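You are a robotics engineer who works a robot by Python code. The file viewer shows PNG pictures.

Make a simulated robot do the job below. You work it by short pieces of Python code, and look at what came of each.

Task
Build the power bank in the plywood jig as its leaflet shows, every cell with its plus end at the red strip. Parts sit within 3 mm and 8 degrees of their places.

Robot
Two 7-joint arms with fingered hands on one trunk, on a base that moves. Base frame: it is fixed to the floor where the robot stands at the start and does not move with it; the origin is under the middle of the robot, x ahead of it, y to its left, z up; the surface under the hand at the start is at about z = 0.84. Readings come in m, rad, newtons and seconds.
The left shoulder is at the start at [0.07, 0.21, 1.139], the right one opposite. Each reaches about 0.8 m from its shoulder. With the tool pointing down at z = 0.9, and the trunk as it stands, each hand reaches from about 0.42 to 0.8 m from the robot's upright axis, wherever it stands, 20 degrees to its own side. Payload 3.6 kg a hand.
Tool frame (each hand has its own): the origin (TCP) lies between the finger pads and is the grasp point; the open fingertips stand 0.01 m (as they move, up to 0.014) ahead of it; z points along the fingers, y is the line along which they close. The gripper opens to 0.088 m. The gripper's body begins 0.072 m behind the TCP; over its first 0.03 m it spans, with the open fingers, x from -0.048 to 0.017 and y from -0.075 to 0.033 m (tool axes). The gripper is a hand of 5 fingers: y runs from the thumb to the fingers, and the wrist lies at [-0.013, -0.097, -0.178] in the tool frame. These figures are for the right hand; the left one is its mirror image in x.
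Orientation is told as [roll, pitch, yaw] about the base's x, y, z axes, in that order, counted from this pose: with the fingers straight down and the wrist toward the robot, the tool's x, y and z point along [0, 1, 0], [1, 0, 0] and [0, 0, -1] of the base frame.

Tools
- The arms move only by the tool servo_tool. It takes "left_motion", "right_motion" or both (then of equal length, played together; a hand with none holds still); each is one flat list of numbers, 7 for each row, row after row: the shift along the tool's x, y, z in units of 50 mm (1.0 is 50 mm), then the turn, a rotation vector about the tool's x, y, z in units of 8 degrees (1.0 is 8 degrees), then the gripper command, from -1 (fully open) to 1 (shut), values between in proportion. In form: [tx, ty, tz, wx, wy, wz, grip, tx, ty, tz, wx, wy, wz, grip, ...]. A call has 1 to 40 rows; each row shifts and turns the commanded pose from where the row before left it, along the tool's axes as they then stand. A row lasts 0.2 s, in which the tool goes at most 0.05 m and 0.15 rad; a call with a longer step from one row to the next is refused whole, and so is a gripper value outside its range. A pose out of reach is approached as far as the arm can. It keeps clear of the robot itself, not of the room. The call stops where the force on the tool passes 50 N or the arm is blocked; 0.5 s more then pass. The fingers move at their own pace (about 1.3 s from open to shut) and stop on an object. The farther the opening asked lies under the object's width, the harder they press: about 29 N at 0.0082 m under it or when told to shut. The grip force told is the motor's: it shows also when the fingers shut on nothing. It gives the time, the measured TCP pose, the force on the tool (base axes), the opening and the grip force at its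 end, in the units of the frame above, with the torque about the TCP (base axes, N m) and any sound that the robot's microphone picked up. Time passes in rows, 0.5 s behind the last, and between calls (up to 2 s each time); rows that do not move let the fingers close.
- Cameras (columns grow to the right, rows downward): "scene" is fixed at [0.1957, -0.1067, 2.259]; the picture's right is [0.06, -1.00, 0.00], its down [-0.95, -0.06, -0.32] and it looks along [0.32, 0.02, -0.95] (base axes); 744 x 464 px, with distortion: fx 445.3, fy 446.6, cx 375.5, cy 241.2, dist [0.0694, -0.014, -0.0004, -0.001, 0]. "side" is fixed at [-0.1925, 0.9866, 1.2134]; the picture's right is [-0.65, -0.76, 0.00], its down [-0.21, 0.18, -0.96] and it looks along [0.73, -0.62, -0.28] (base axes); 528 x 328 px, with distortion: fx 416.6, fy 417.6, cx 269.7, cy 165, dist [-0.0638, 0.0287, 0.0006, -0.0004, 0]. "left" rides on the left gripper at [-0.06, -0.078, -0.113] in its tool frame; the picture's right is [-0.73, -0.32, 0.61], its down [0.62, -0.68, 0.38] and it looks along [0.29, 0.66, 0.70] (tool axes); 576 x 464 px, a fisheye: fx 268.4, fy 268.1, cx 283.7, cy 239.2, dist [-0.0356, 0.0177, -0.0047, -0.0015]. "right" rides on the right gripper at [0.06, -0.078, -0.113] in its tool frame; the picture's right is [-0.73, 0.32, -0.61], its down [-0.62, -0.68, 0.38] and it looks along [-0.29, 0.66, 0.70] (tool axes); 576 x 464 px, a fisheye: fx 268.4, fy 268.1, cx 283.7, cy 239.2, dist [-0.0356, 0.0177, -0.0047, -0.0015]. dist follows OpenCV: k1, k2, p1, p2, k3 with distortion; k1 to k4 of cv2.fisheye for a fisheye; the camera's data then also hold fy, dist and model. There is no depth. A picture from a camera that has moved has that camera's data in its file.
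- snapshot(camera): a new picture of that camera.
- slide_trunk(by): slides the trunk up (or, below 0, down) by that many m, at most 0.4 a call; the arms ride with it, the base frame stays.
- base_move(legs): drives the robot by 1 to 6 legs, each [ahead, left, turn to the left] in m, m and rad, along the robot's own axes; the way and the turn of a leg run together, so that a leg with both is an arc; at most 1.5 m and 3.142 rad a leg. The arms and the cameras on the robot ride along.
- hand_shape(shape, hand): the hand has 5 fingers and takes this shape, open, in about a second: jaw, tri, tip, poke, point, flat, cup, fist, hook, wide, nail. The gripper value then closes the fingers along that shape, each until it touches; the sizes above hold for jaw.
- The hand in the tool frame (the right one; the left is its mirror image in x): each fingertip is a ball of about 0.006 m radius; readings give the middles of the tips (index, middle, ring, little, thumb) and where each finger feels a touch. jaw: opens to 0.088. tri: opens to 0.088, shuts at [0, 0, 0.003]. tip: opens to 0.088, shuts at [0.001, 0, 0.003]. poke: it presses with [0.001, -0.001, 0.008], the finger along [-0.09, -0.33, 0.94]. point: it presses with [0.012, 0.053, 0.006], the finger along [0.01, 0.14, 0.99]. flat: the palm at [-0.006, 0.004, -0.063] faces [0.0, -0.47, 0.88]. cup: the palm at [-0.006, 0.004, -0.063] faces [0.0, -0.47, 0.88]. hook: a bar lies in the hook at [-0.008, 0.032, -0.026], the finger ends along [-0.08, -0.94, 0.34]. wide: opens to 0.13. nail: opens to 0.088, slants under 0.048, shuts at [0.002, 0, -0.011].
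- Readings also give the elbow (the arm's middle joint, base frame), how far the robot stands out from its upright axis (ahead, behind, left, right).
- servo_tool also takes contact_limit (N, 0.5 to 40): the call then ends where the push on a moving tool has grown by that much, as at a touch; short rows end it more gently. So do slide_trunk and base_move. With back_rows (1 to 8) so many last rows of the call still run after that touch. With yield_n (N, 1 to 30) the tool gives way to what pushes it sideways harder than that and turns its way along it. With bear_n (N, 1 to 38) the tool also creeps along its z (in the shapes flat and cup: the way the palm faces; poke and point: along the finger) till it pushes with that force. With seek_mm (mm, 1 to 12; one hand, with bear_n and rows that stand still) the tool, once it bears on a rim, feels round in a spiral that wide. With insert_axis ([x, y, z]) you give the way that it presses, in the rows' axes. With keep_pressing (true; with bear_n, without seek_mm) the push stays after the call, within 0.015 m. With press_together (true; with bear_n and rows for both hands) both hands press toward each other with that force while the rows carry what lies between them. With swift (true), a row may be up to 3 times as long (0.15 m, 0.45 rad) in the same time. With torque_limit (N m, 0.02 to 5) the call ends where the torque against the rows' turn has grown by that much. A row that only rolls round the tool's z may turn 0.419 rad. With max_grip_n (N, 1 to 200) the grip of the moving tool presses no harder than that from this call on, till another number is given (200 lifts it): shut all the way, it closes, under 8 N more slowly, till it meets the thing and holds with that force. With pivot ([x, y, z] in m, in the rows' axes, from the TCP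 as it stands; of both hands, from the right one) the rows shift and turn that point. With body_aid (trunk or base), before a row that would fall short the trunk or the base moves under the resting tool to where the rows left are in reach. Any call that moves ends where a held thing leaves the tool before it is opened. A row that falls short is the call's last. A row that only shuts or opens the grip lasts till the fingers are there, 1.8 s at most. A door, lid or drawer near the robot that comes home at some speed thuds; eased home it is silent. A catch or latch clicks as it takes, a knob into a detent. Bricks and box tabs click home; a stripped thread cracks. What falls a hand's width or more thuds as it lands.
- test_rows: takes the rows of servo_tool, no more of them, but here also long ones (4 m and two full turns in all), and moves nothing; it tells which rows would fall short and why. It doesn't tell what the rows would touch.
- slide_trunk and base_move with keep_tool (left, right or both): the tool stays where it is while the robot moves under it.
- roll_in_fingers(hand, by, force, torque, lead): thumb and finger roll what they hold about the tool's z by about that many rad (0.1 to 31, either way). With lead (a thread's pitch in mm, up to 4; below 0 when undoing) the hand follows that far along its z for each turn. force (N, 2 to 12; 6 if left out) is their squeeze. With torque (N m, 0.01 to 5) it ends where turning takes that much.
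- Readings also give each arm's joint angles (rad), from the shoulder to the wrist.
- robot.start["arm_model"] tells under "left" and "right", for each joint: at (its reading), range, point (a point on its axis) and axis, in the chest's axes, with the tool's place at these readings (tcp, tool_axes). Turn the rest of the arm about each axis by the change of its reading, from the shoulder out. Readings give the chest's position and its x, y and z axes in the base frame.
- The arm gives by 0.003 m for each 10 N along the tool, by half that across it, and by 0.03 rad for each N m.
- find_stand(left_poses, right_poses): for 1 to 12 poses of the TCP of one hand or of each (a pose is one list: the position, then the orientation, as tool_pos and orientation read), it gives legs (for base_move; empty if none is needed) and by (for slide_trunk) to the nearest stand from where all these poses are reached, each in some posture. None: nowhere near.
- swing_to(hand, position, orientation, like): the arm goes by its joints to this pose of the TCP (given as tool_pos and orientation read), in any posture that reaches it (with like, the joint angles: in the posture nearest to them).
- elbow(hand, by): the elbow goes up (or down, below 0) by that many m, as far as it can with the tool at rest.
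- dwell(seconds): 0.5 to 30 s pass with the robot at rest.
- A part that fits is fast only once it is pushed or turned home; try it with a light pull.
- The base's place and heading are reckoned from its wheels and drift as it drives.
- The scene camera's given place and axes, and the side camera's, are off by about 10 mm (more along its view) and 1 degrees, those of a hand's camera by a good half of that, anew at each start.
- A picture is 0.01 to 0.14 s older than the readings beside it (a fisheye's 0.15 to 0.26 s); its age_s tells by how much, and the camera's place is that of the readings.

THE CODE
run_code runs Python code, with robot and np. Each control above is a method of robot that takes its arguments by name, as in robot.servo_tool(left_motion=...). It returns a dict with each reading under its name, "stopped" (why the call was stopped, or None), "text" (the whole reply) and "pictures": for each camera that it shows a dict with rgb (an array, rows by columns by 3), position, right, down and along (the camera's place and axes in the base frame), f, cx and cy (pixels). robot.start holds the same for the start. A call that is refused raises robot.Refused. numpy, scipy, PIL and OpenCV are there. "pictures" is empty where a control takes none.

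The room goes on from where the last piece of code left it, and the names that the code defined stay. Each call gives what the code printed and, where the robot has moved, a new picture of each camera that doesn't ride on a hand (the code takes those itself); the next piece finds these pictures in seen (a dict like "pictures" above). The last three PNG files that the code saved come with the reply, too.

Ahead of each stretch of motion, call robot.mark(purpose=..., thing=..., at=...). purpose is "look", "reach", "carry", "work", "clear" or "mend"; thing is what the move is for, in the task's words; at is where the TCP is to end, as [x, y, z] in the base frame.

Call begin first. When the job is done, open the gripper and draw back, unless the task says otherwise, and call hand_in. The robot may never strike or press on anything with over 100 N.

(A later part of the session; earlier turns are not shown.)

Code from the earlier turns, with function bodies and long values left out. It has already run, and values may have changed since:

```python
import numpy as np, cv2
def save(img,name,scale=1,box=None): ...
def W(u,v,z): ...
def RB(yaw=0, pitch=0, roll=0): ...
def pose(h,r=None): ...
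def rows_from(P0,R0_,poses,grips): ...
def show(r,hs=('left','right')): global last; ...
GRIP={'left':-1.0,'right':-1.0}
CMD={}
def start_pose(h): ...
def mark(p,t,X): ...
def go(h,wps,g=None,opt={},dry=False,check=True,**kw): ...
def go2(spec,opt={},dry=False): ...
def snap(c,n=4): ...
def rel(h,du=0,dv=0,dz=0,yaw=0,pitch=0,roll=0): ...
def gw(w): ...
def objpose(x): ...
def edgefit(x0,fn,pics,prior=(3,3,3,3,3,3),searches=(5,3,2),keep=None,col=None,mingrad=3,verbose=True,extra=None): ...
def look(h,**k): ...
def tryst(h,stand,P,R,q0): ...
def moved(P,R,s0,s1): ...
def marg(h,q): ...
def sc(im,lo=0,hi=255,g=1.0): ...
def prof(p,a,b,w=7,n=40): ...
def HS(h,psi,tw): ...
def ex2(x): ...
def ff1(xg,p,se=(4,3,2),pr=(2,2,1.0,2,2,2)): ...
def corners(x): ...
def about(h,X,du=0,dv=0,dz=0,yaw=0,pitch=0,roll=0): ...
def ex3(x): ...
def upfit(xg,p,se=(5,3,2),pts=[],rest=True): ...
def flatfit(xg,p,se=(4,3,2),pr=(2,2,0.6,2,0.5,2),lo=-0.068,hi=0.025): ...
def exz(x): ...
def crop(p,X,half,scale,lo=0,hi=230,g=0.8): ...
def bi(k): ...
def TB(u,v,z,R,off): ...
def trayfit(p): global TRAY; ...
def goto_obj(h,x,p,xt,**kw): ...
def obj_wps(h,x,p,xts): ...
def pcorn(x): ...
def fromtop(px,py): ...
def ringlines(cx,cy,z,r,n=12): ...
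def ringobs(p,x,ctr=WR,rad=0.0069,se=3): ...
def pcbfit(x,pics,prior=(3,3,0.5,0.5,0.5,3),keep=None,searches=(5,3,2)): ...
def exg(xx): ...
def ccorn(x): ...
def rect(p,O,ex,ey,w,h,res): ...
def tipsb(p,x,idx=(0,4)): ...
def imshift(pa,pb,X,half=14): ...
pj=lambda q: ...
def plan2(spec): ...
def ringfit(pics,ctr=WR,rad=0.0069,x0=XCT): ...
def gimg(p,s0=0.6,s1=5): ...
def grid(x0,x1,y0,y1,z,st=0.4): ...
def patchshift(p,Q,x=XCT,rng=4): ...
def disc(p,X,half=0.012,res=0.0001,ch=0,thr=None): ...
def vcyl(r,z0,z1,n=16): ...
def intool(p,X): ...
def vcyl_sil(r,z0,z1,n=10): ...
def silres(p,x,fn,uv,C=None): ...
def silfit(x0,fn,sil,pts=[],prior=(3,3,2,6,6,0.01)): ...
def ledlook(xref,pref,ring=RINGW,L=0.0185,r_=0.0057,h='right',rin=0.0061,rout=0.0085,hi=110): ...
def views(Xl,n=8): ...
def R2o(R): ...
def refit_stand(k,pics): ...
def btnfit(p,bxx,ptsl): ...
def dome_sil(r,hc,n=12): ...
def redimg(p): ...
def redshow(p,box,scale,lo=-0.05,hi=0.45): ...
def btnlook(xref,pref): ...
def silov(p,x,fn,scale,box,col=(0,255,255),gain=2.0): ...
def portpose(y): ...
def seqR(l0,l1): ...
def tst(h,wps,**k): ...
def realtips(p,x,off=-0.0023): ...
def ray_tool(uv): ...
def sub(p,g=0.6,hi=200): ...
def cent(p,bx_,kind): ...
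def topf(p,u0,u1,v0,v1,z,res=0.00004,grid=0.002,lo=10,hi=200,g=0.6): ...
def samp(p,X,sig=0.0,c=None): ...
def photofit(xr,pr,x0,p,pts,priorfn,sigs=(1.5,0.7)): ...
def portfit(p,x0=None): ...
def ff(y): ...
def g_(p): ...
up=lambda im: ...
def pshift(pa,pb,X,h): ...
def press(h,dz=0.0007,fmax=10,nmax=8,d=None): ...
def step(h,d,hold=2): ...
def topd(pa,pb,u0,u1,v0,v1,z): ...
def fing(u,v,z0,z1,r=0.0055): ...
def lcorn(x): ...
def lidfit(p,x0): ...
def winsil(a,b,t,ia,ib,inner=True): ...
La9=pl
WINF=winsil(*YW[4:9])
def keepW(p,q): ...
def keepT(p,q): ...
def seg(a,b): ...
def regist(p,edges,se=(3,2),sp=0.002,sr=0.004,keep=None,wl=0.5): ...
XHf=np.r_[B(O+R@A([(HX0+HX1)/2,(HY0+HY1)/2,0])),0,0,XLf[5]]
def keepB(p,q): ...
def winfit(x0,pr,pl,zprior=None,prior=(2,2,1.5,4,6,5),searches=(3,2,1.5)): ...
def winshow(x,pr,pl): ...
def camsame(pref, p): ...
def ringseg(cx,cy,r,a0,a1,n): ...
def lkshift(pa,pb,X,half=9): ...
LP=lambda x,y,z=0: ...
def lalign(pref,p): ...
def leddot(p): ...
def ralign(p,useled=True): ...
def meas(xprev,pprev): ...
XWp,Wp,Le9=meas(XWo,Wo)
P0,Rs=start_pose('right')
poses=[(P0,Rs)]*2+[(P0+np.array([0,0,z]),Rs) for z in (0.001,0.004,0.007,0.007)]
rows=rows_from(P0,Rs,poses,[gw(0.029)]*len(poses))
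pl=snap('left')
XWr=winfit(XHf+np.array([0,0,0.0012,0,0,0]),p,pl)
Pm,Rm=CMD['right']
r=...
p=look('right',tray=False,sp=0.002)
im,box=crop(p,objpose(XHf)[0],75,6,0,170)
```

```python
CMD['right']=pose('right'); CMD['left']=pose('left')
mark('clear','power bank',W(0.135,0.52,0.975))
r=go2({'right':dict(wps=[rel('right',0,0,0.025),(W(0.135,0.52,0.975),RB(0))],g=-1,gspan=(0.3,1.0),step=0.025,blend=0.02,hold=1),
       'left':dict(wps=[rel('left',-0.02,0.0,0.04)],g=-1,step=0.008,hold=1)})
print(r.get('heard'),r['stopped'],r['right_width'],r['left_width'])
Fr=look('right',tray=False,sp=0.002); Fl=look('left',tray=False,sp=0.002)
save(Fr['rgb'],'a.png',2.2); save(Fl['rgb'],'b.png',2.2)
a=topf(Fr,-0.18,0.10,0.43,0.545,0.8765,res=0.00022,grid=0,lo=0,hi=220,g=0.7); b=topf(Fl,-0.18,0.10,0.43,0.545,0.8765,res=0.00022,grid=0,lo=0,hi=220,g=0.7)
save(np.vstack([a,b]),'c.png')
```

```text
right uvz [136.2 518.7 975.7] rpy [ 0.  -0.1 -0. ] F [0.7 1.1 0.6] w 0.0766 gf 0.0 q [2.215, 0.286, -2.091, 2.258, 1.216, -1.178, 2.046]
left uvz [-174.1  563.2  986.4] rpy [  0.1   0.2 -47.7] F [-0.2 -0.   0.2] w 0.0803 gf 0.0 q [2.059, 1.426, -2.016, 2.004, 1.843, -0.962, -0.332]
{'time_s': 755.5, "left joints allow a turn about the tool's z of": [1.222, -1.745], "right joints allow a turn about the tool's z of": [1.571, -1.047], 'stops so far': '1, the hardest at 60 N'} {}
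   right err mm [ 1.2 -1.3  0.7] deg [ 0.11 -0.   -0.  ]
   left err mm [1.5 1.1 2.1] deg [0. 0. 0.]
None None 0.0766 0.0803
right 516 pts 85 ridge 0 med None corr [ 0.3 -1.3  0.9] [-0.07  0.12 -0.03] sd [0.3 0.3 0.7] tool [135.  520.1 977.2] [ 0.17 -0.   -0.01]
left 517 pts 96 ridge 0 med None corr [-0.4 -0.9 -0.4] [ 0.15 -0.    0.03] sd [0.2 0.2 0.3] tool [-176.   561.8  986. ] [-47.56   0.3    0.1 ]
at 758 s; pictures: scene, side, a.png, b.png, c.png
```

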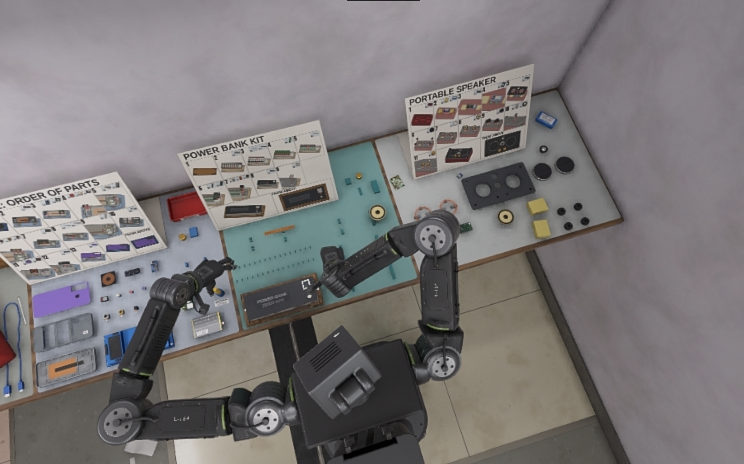

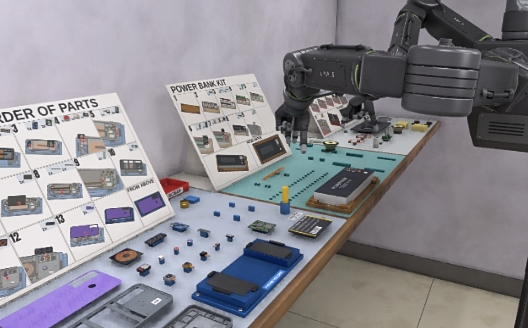

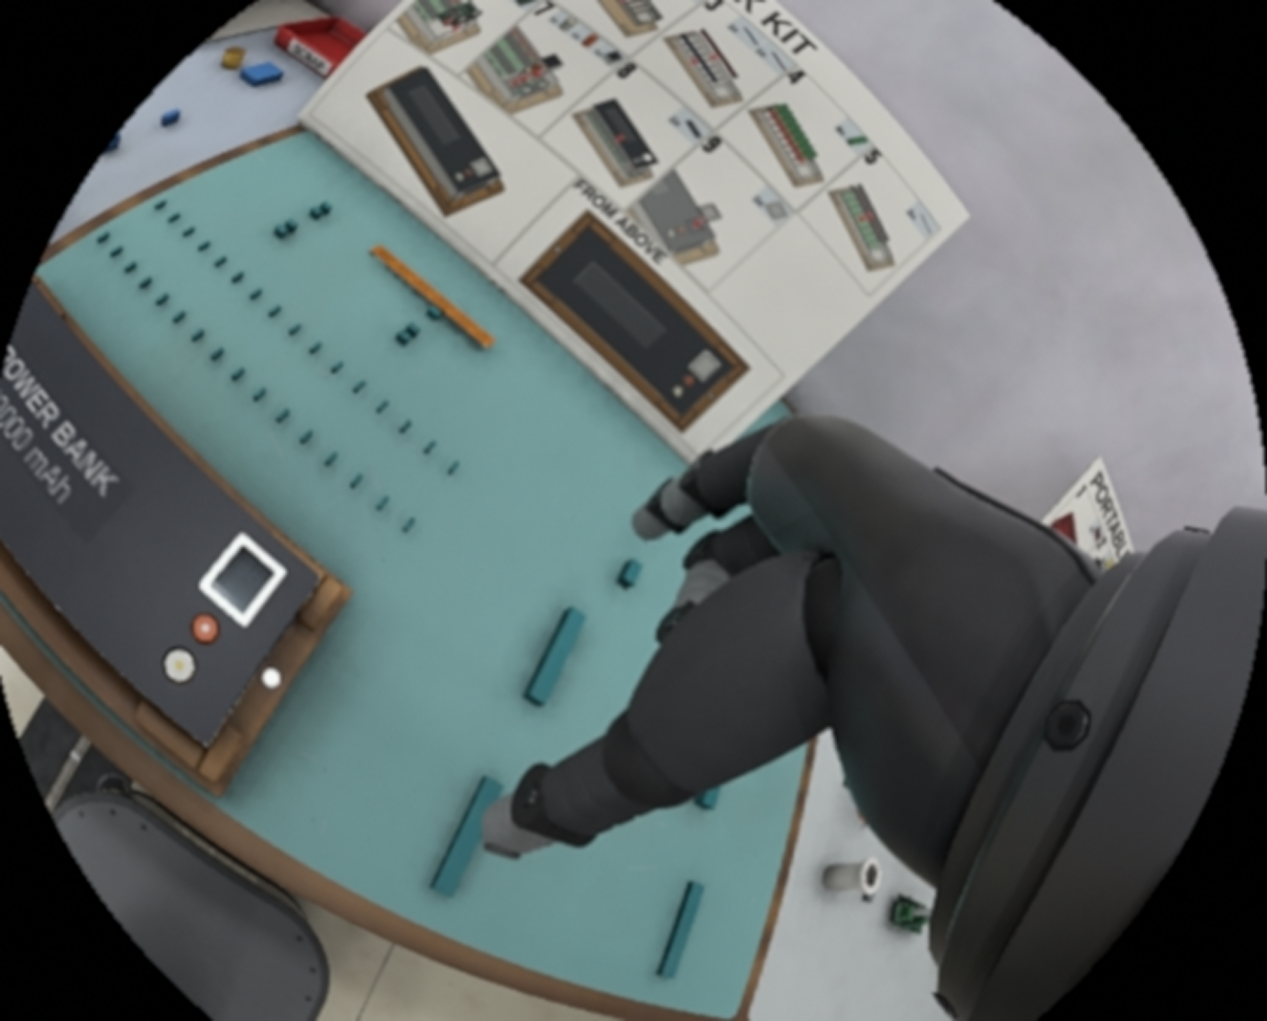

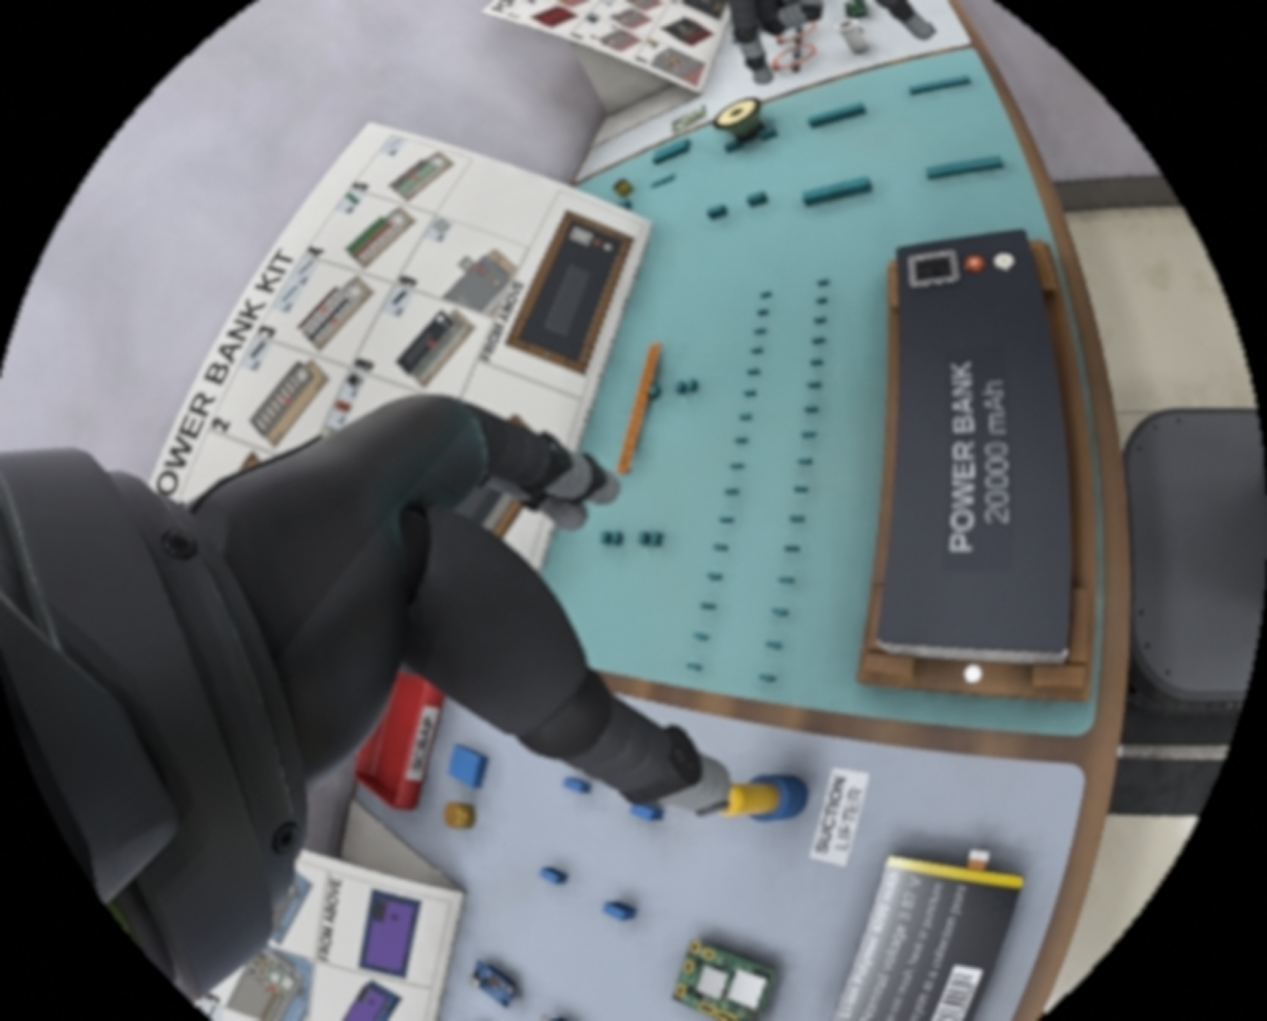

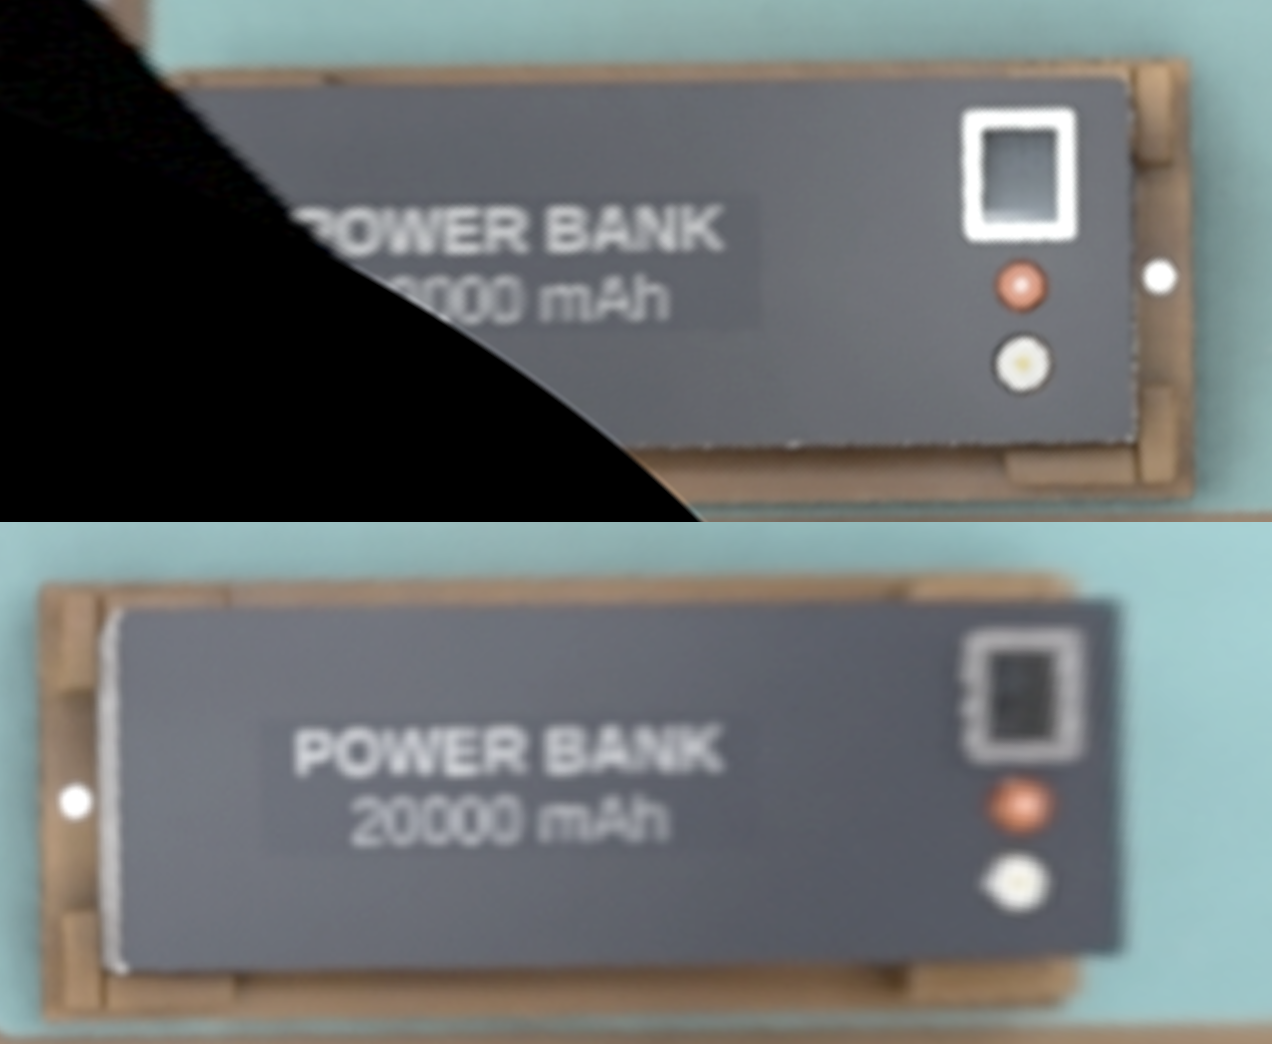

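```python
x=edgefit(XHf+np.array([0,0,0.001,0,0,0]),WINF,[Fr,Fl],prior=(2,2,2,4,4,4),searches=(3,2)); print('window vs hole',np.round((x-XHf)*[1e3,1e3,1e3,1,1,1],2))
s0=robot.start['pictures']['scene']['rgb']; s1=snap('scene')['rgb']
save(np.vstack([s0[70:420,0:640],s1[70:420,0:640]]),'a.png',2)
d0=robot.start['pictures']['side']['rgb']; d1=snap('side')['rgb']
save(np.vstack([d0,d1]),'b.png',2)
```

```text
fit [ 44.36 506.35 877.52   0.95  -0.43   0.61] sd [0.12 0.14 0.31 1.56 1.53 0.74] n [72, 39] med 0.16
window vs hole [-0.69  0.06  1.02  0.95 -0.43 -0.04]
at 762 s; pictures: a.png, b.png
```

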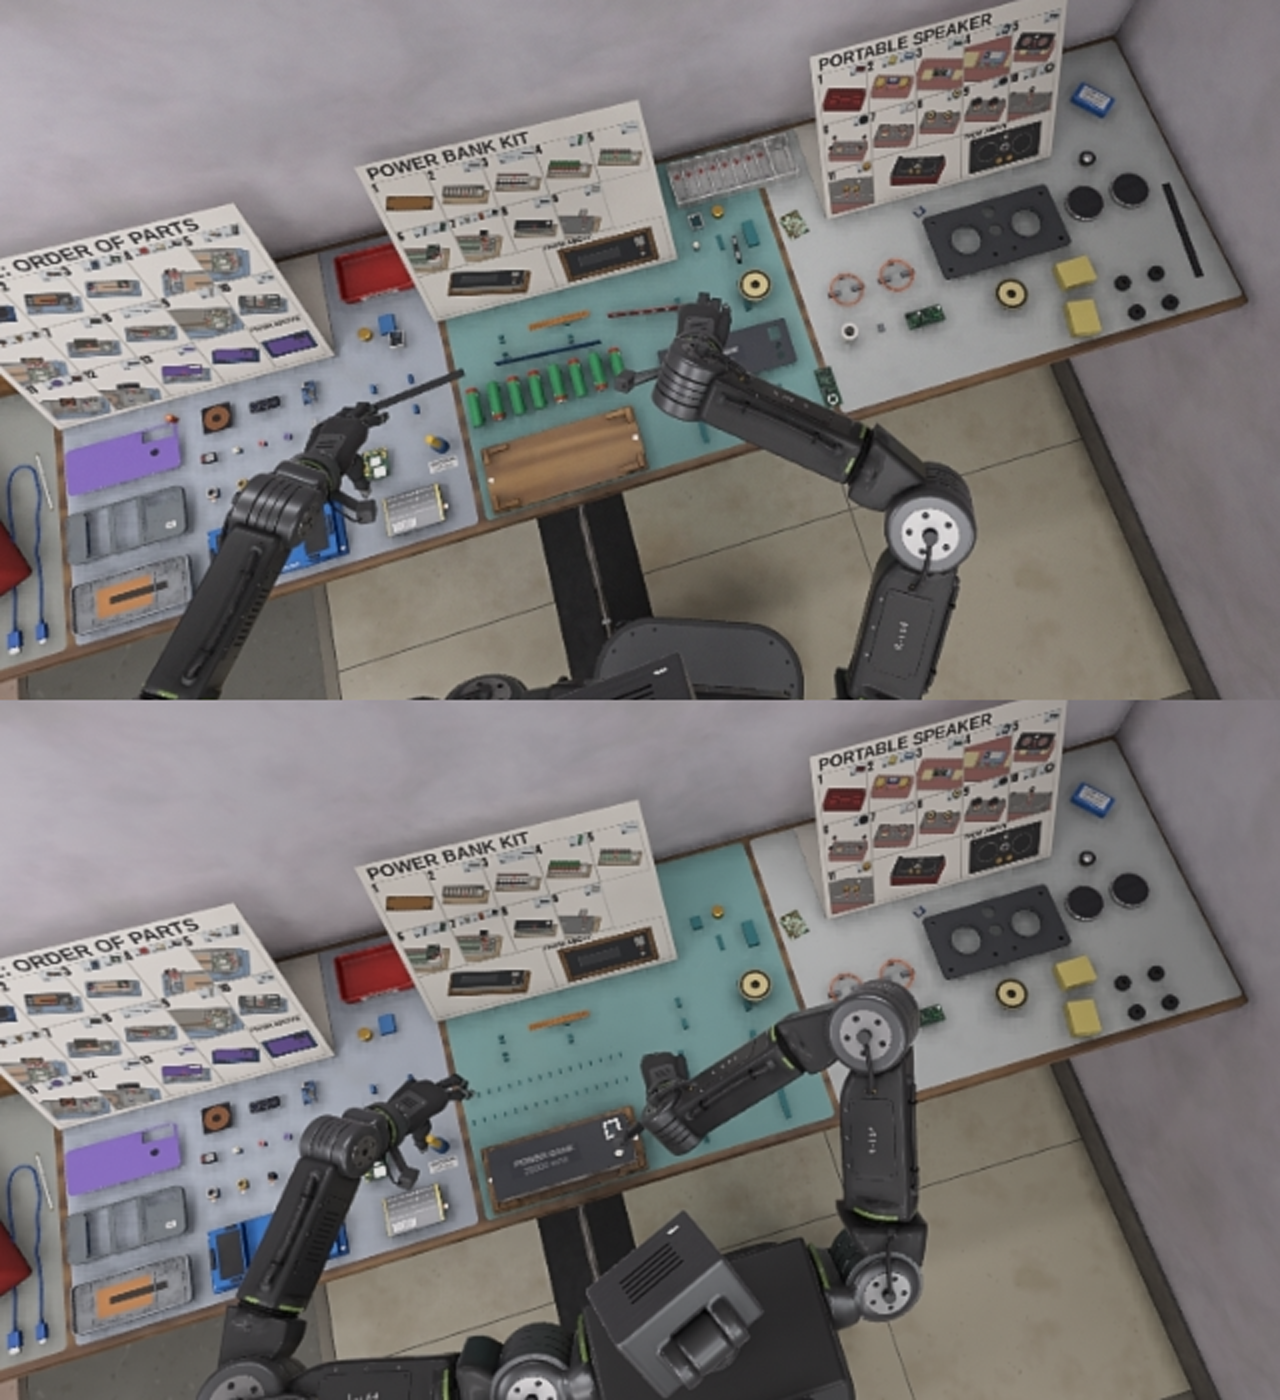

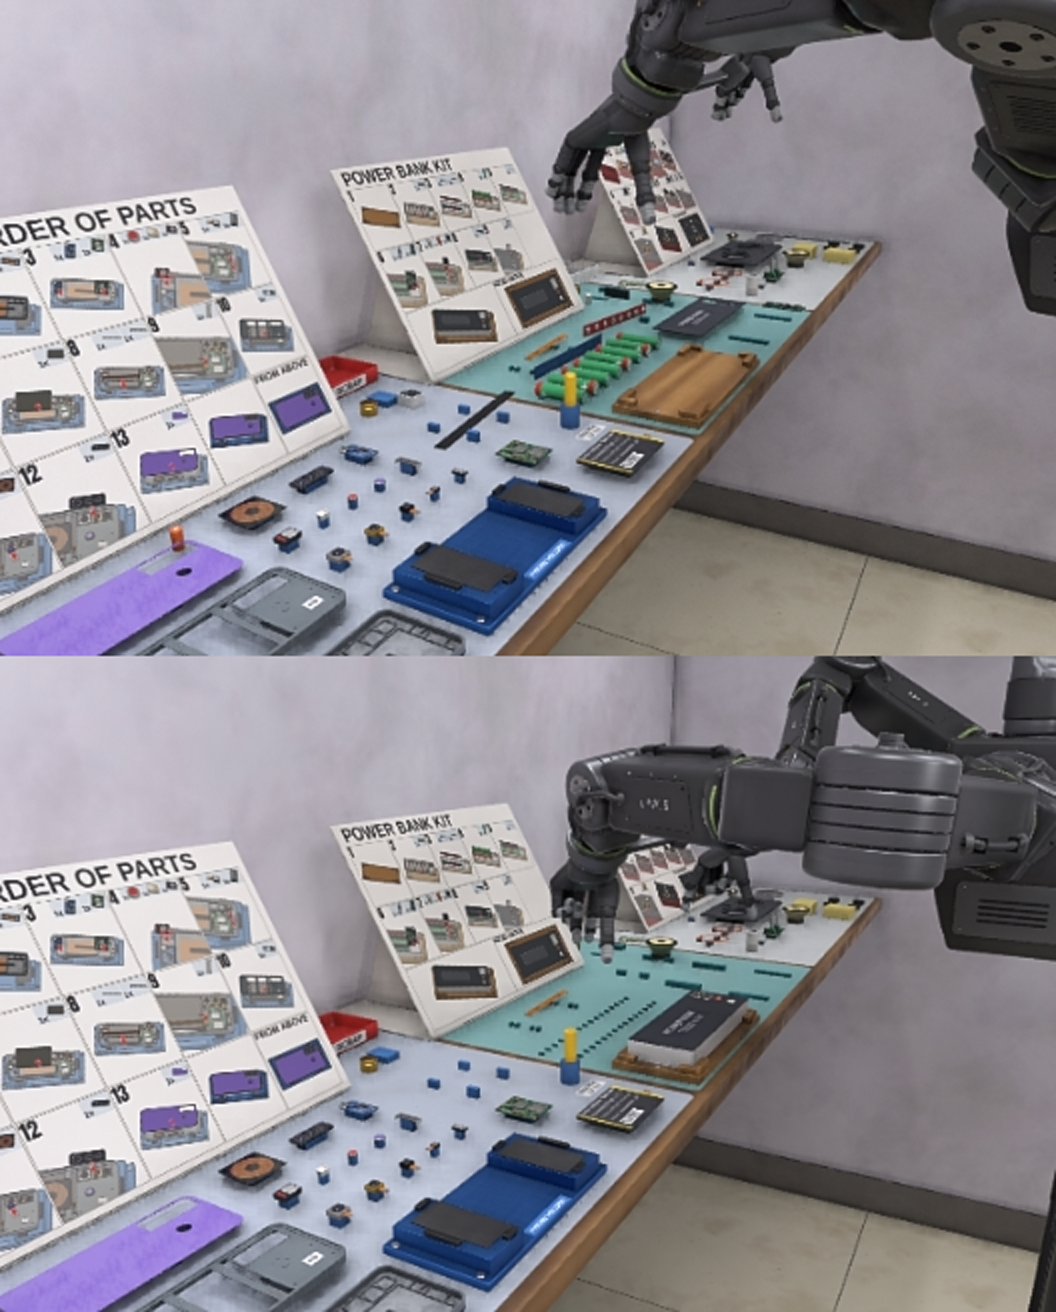

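Request:
hand_in()

```text
Handed in.
```

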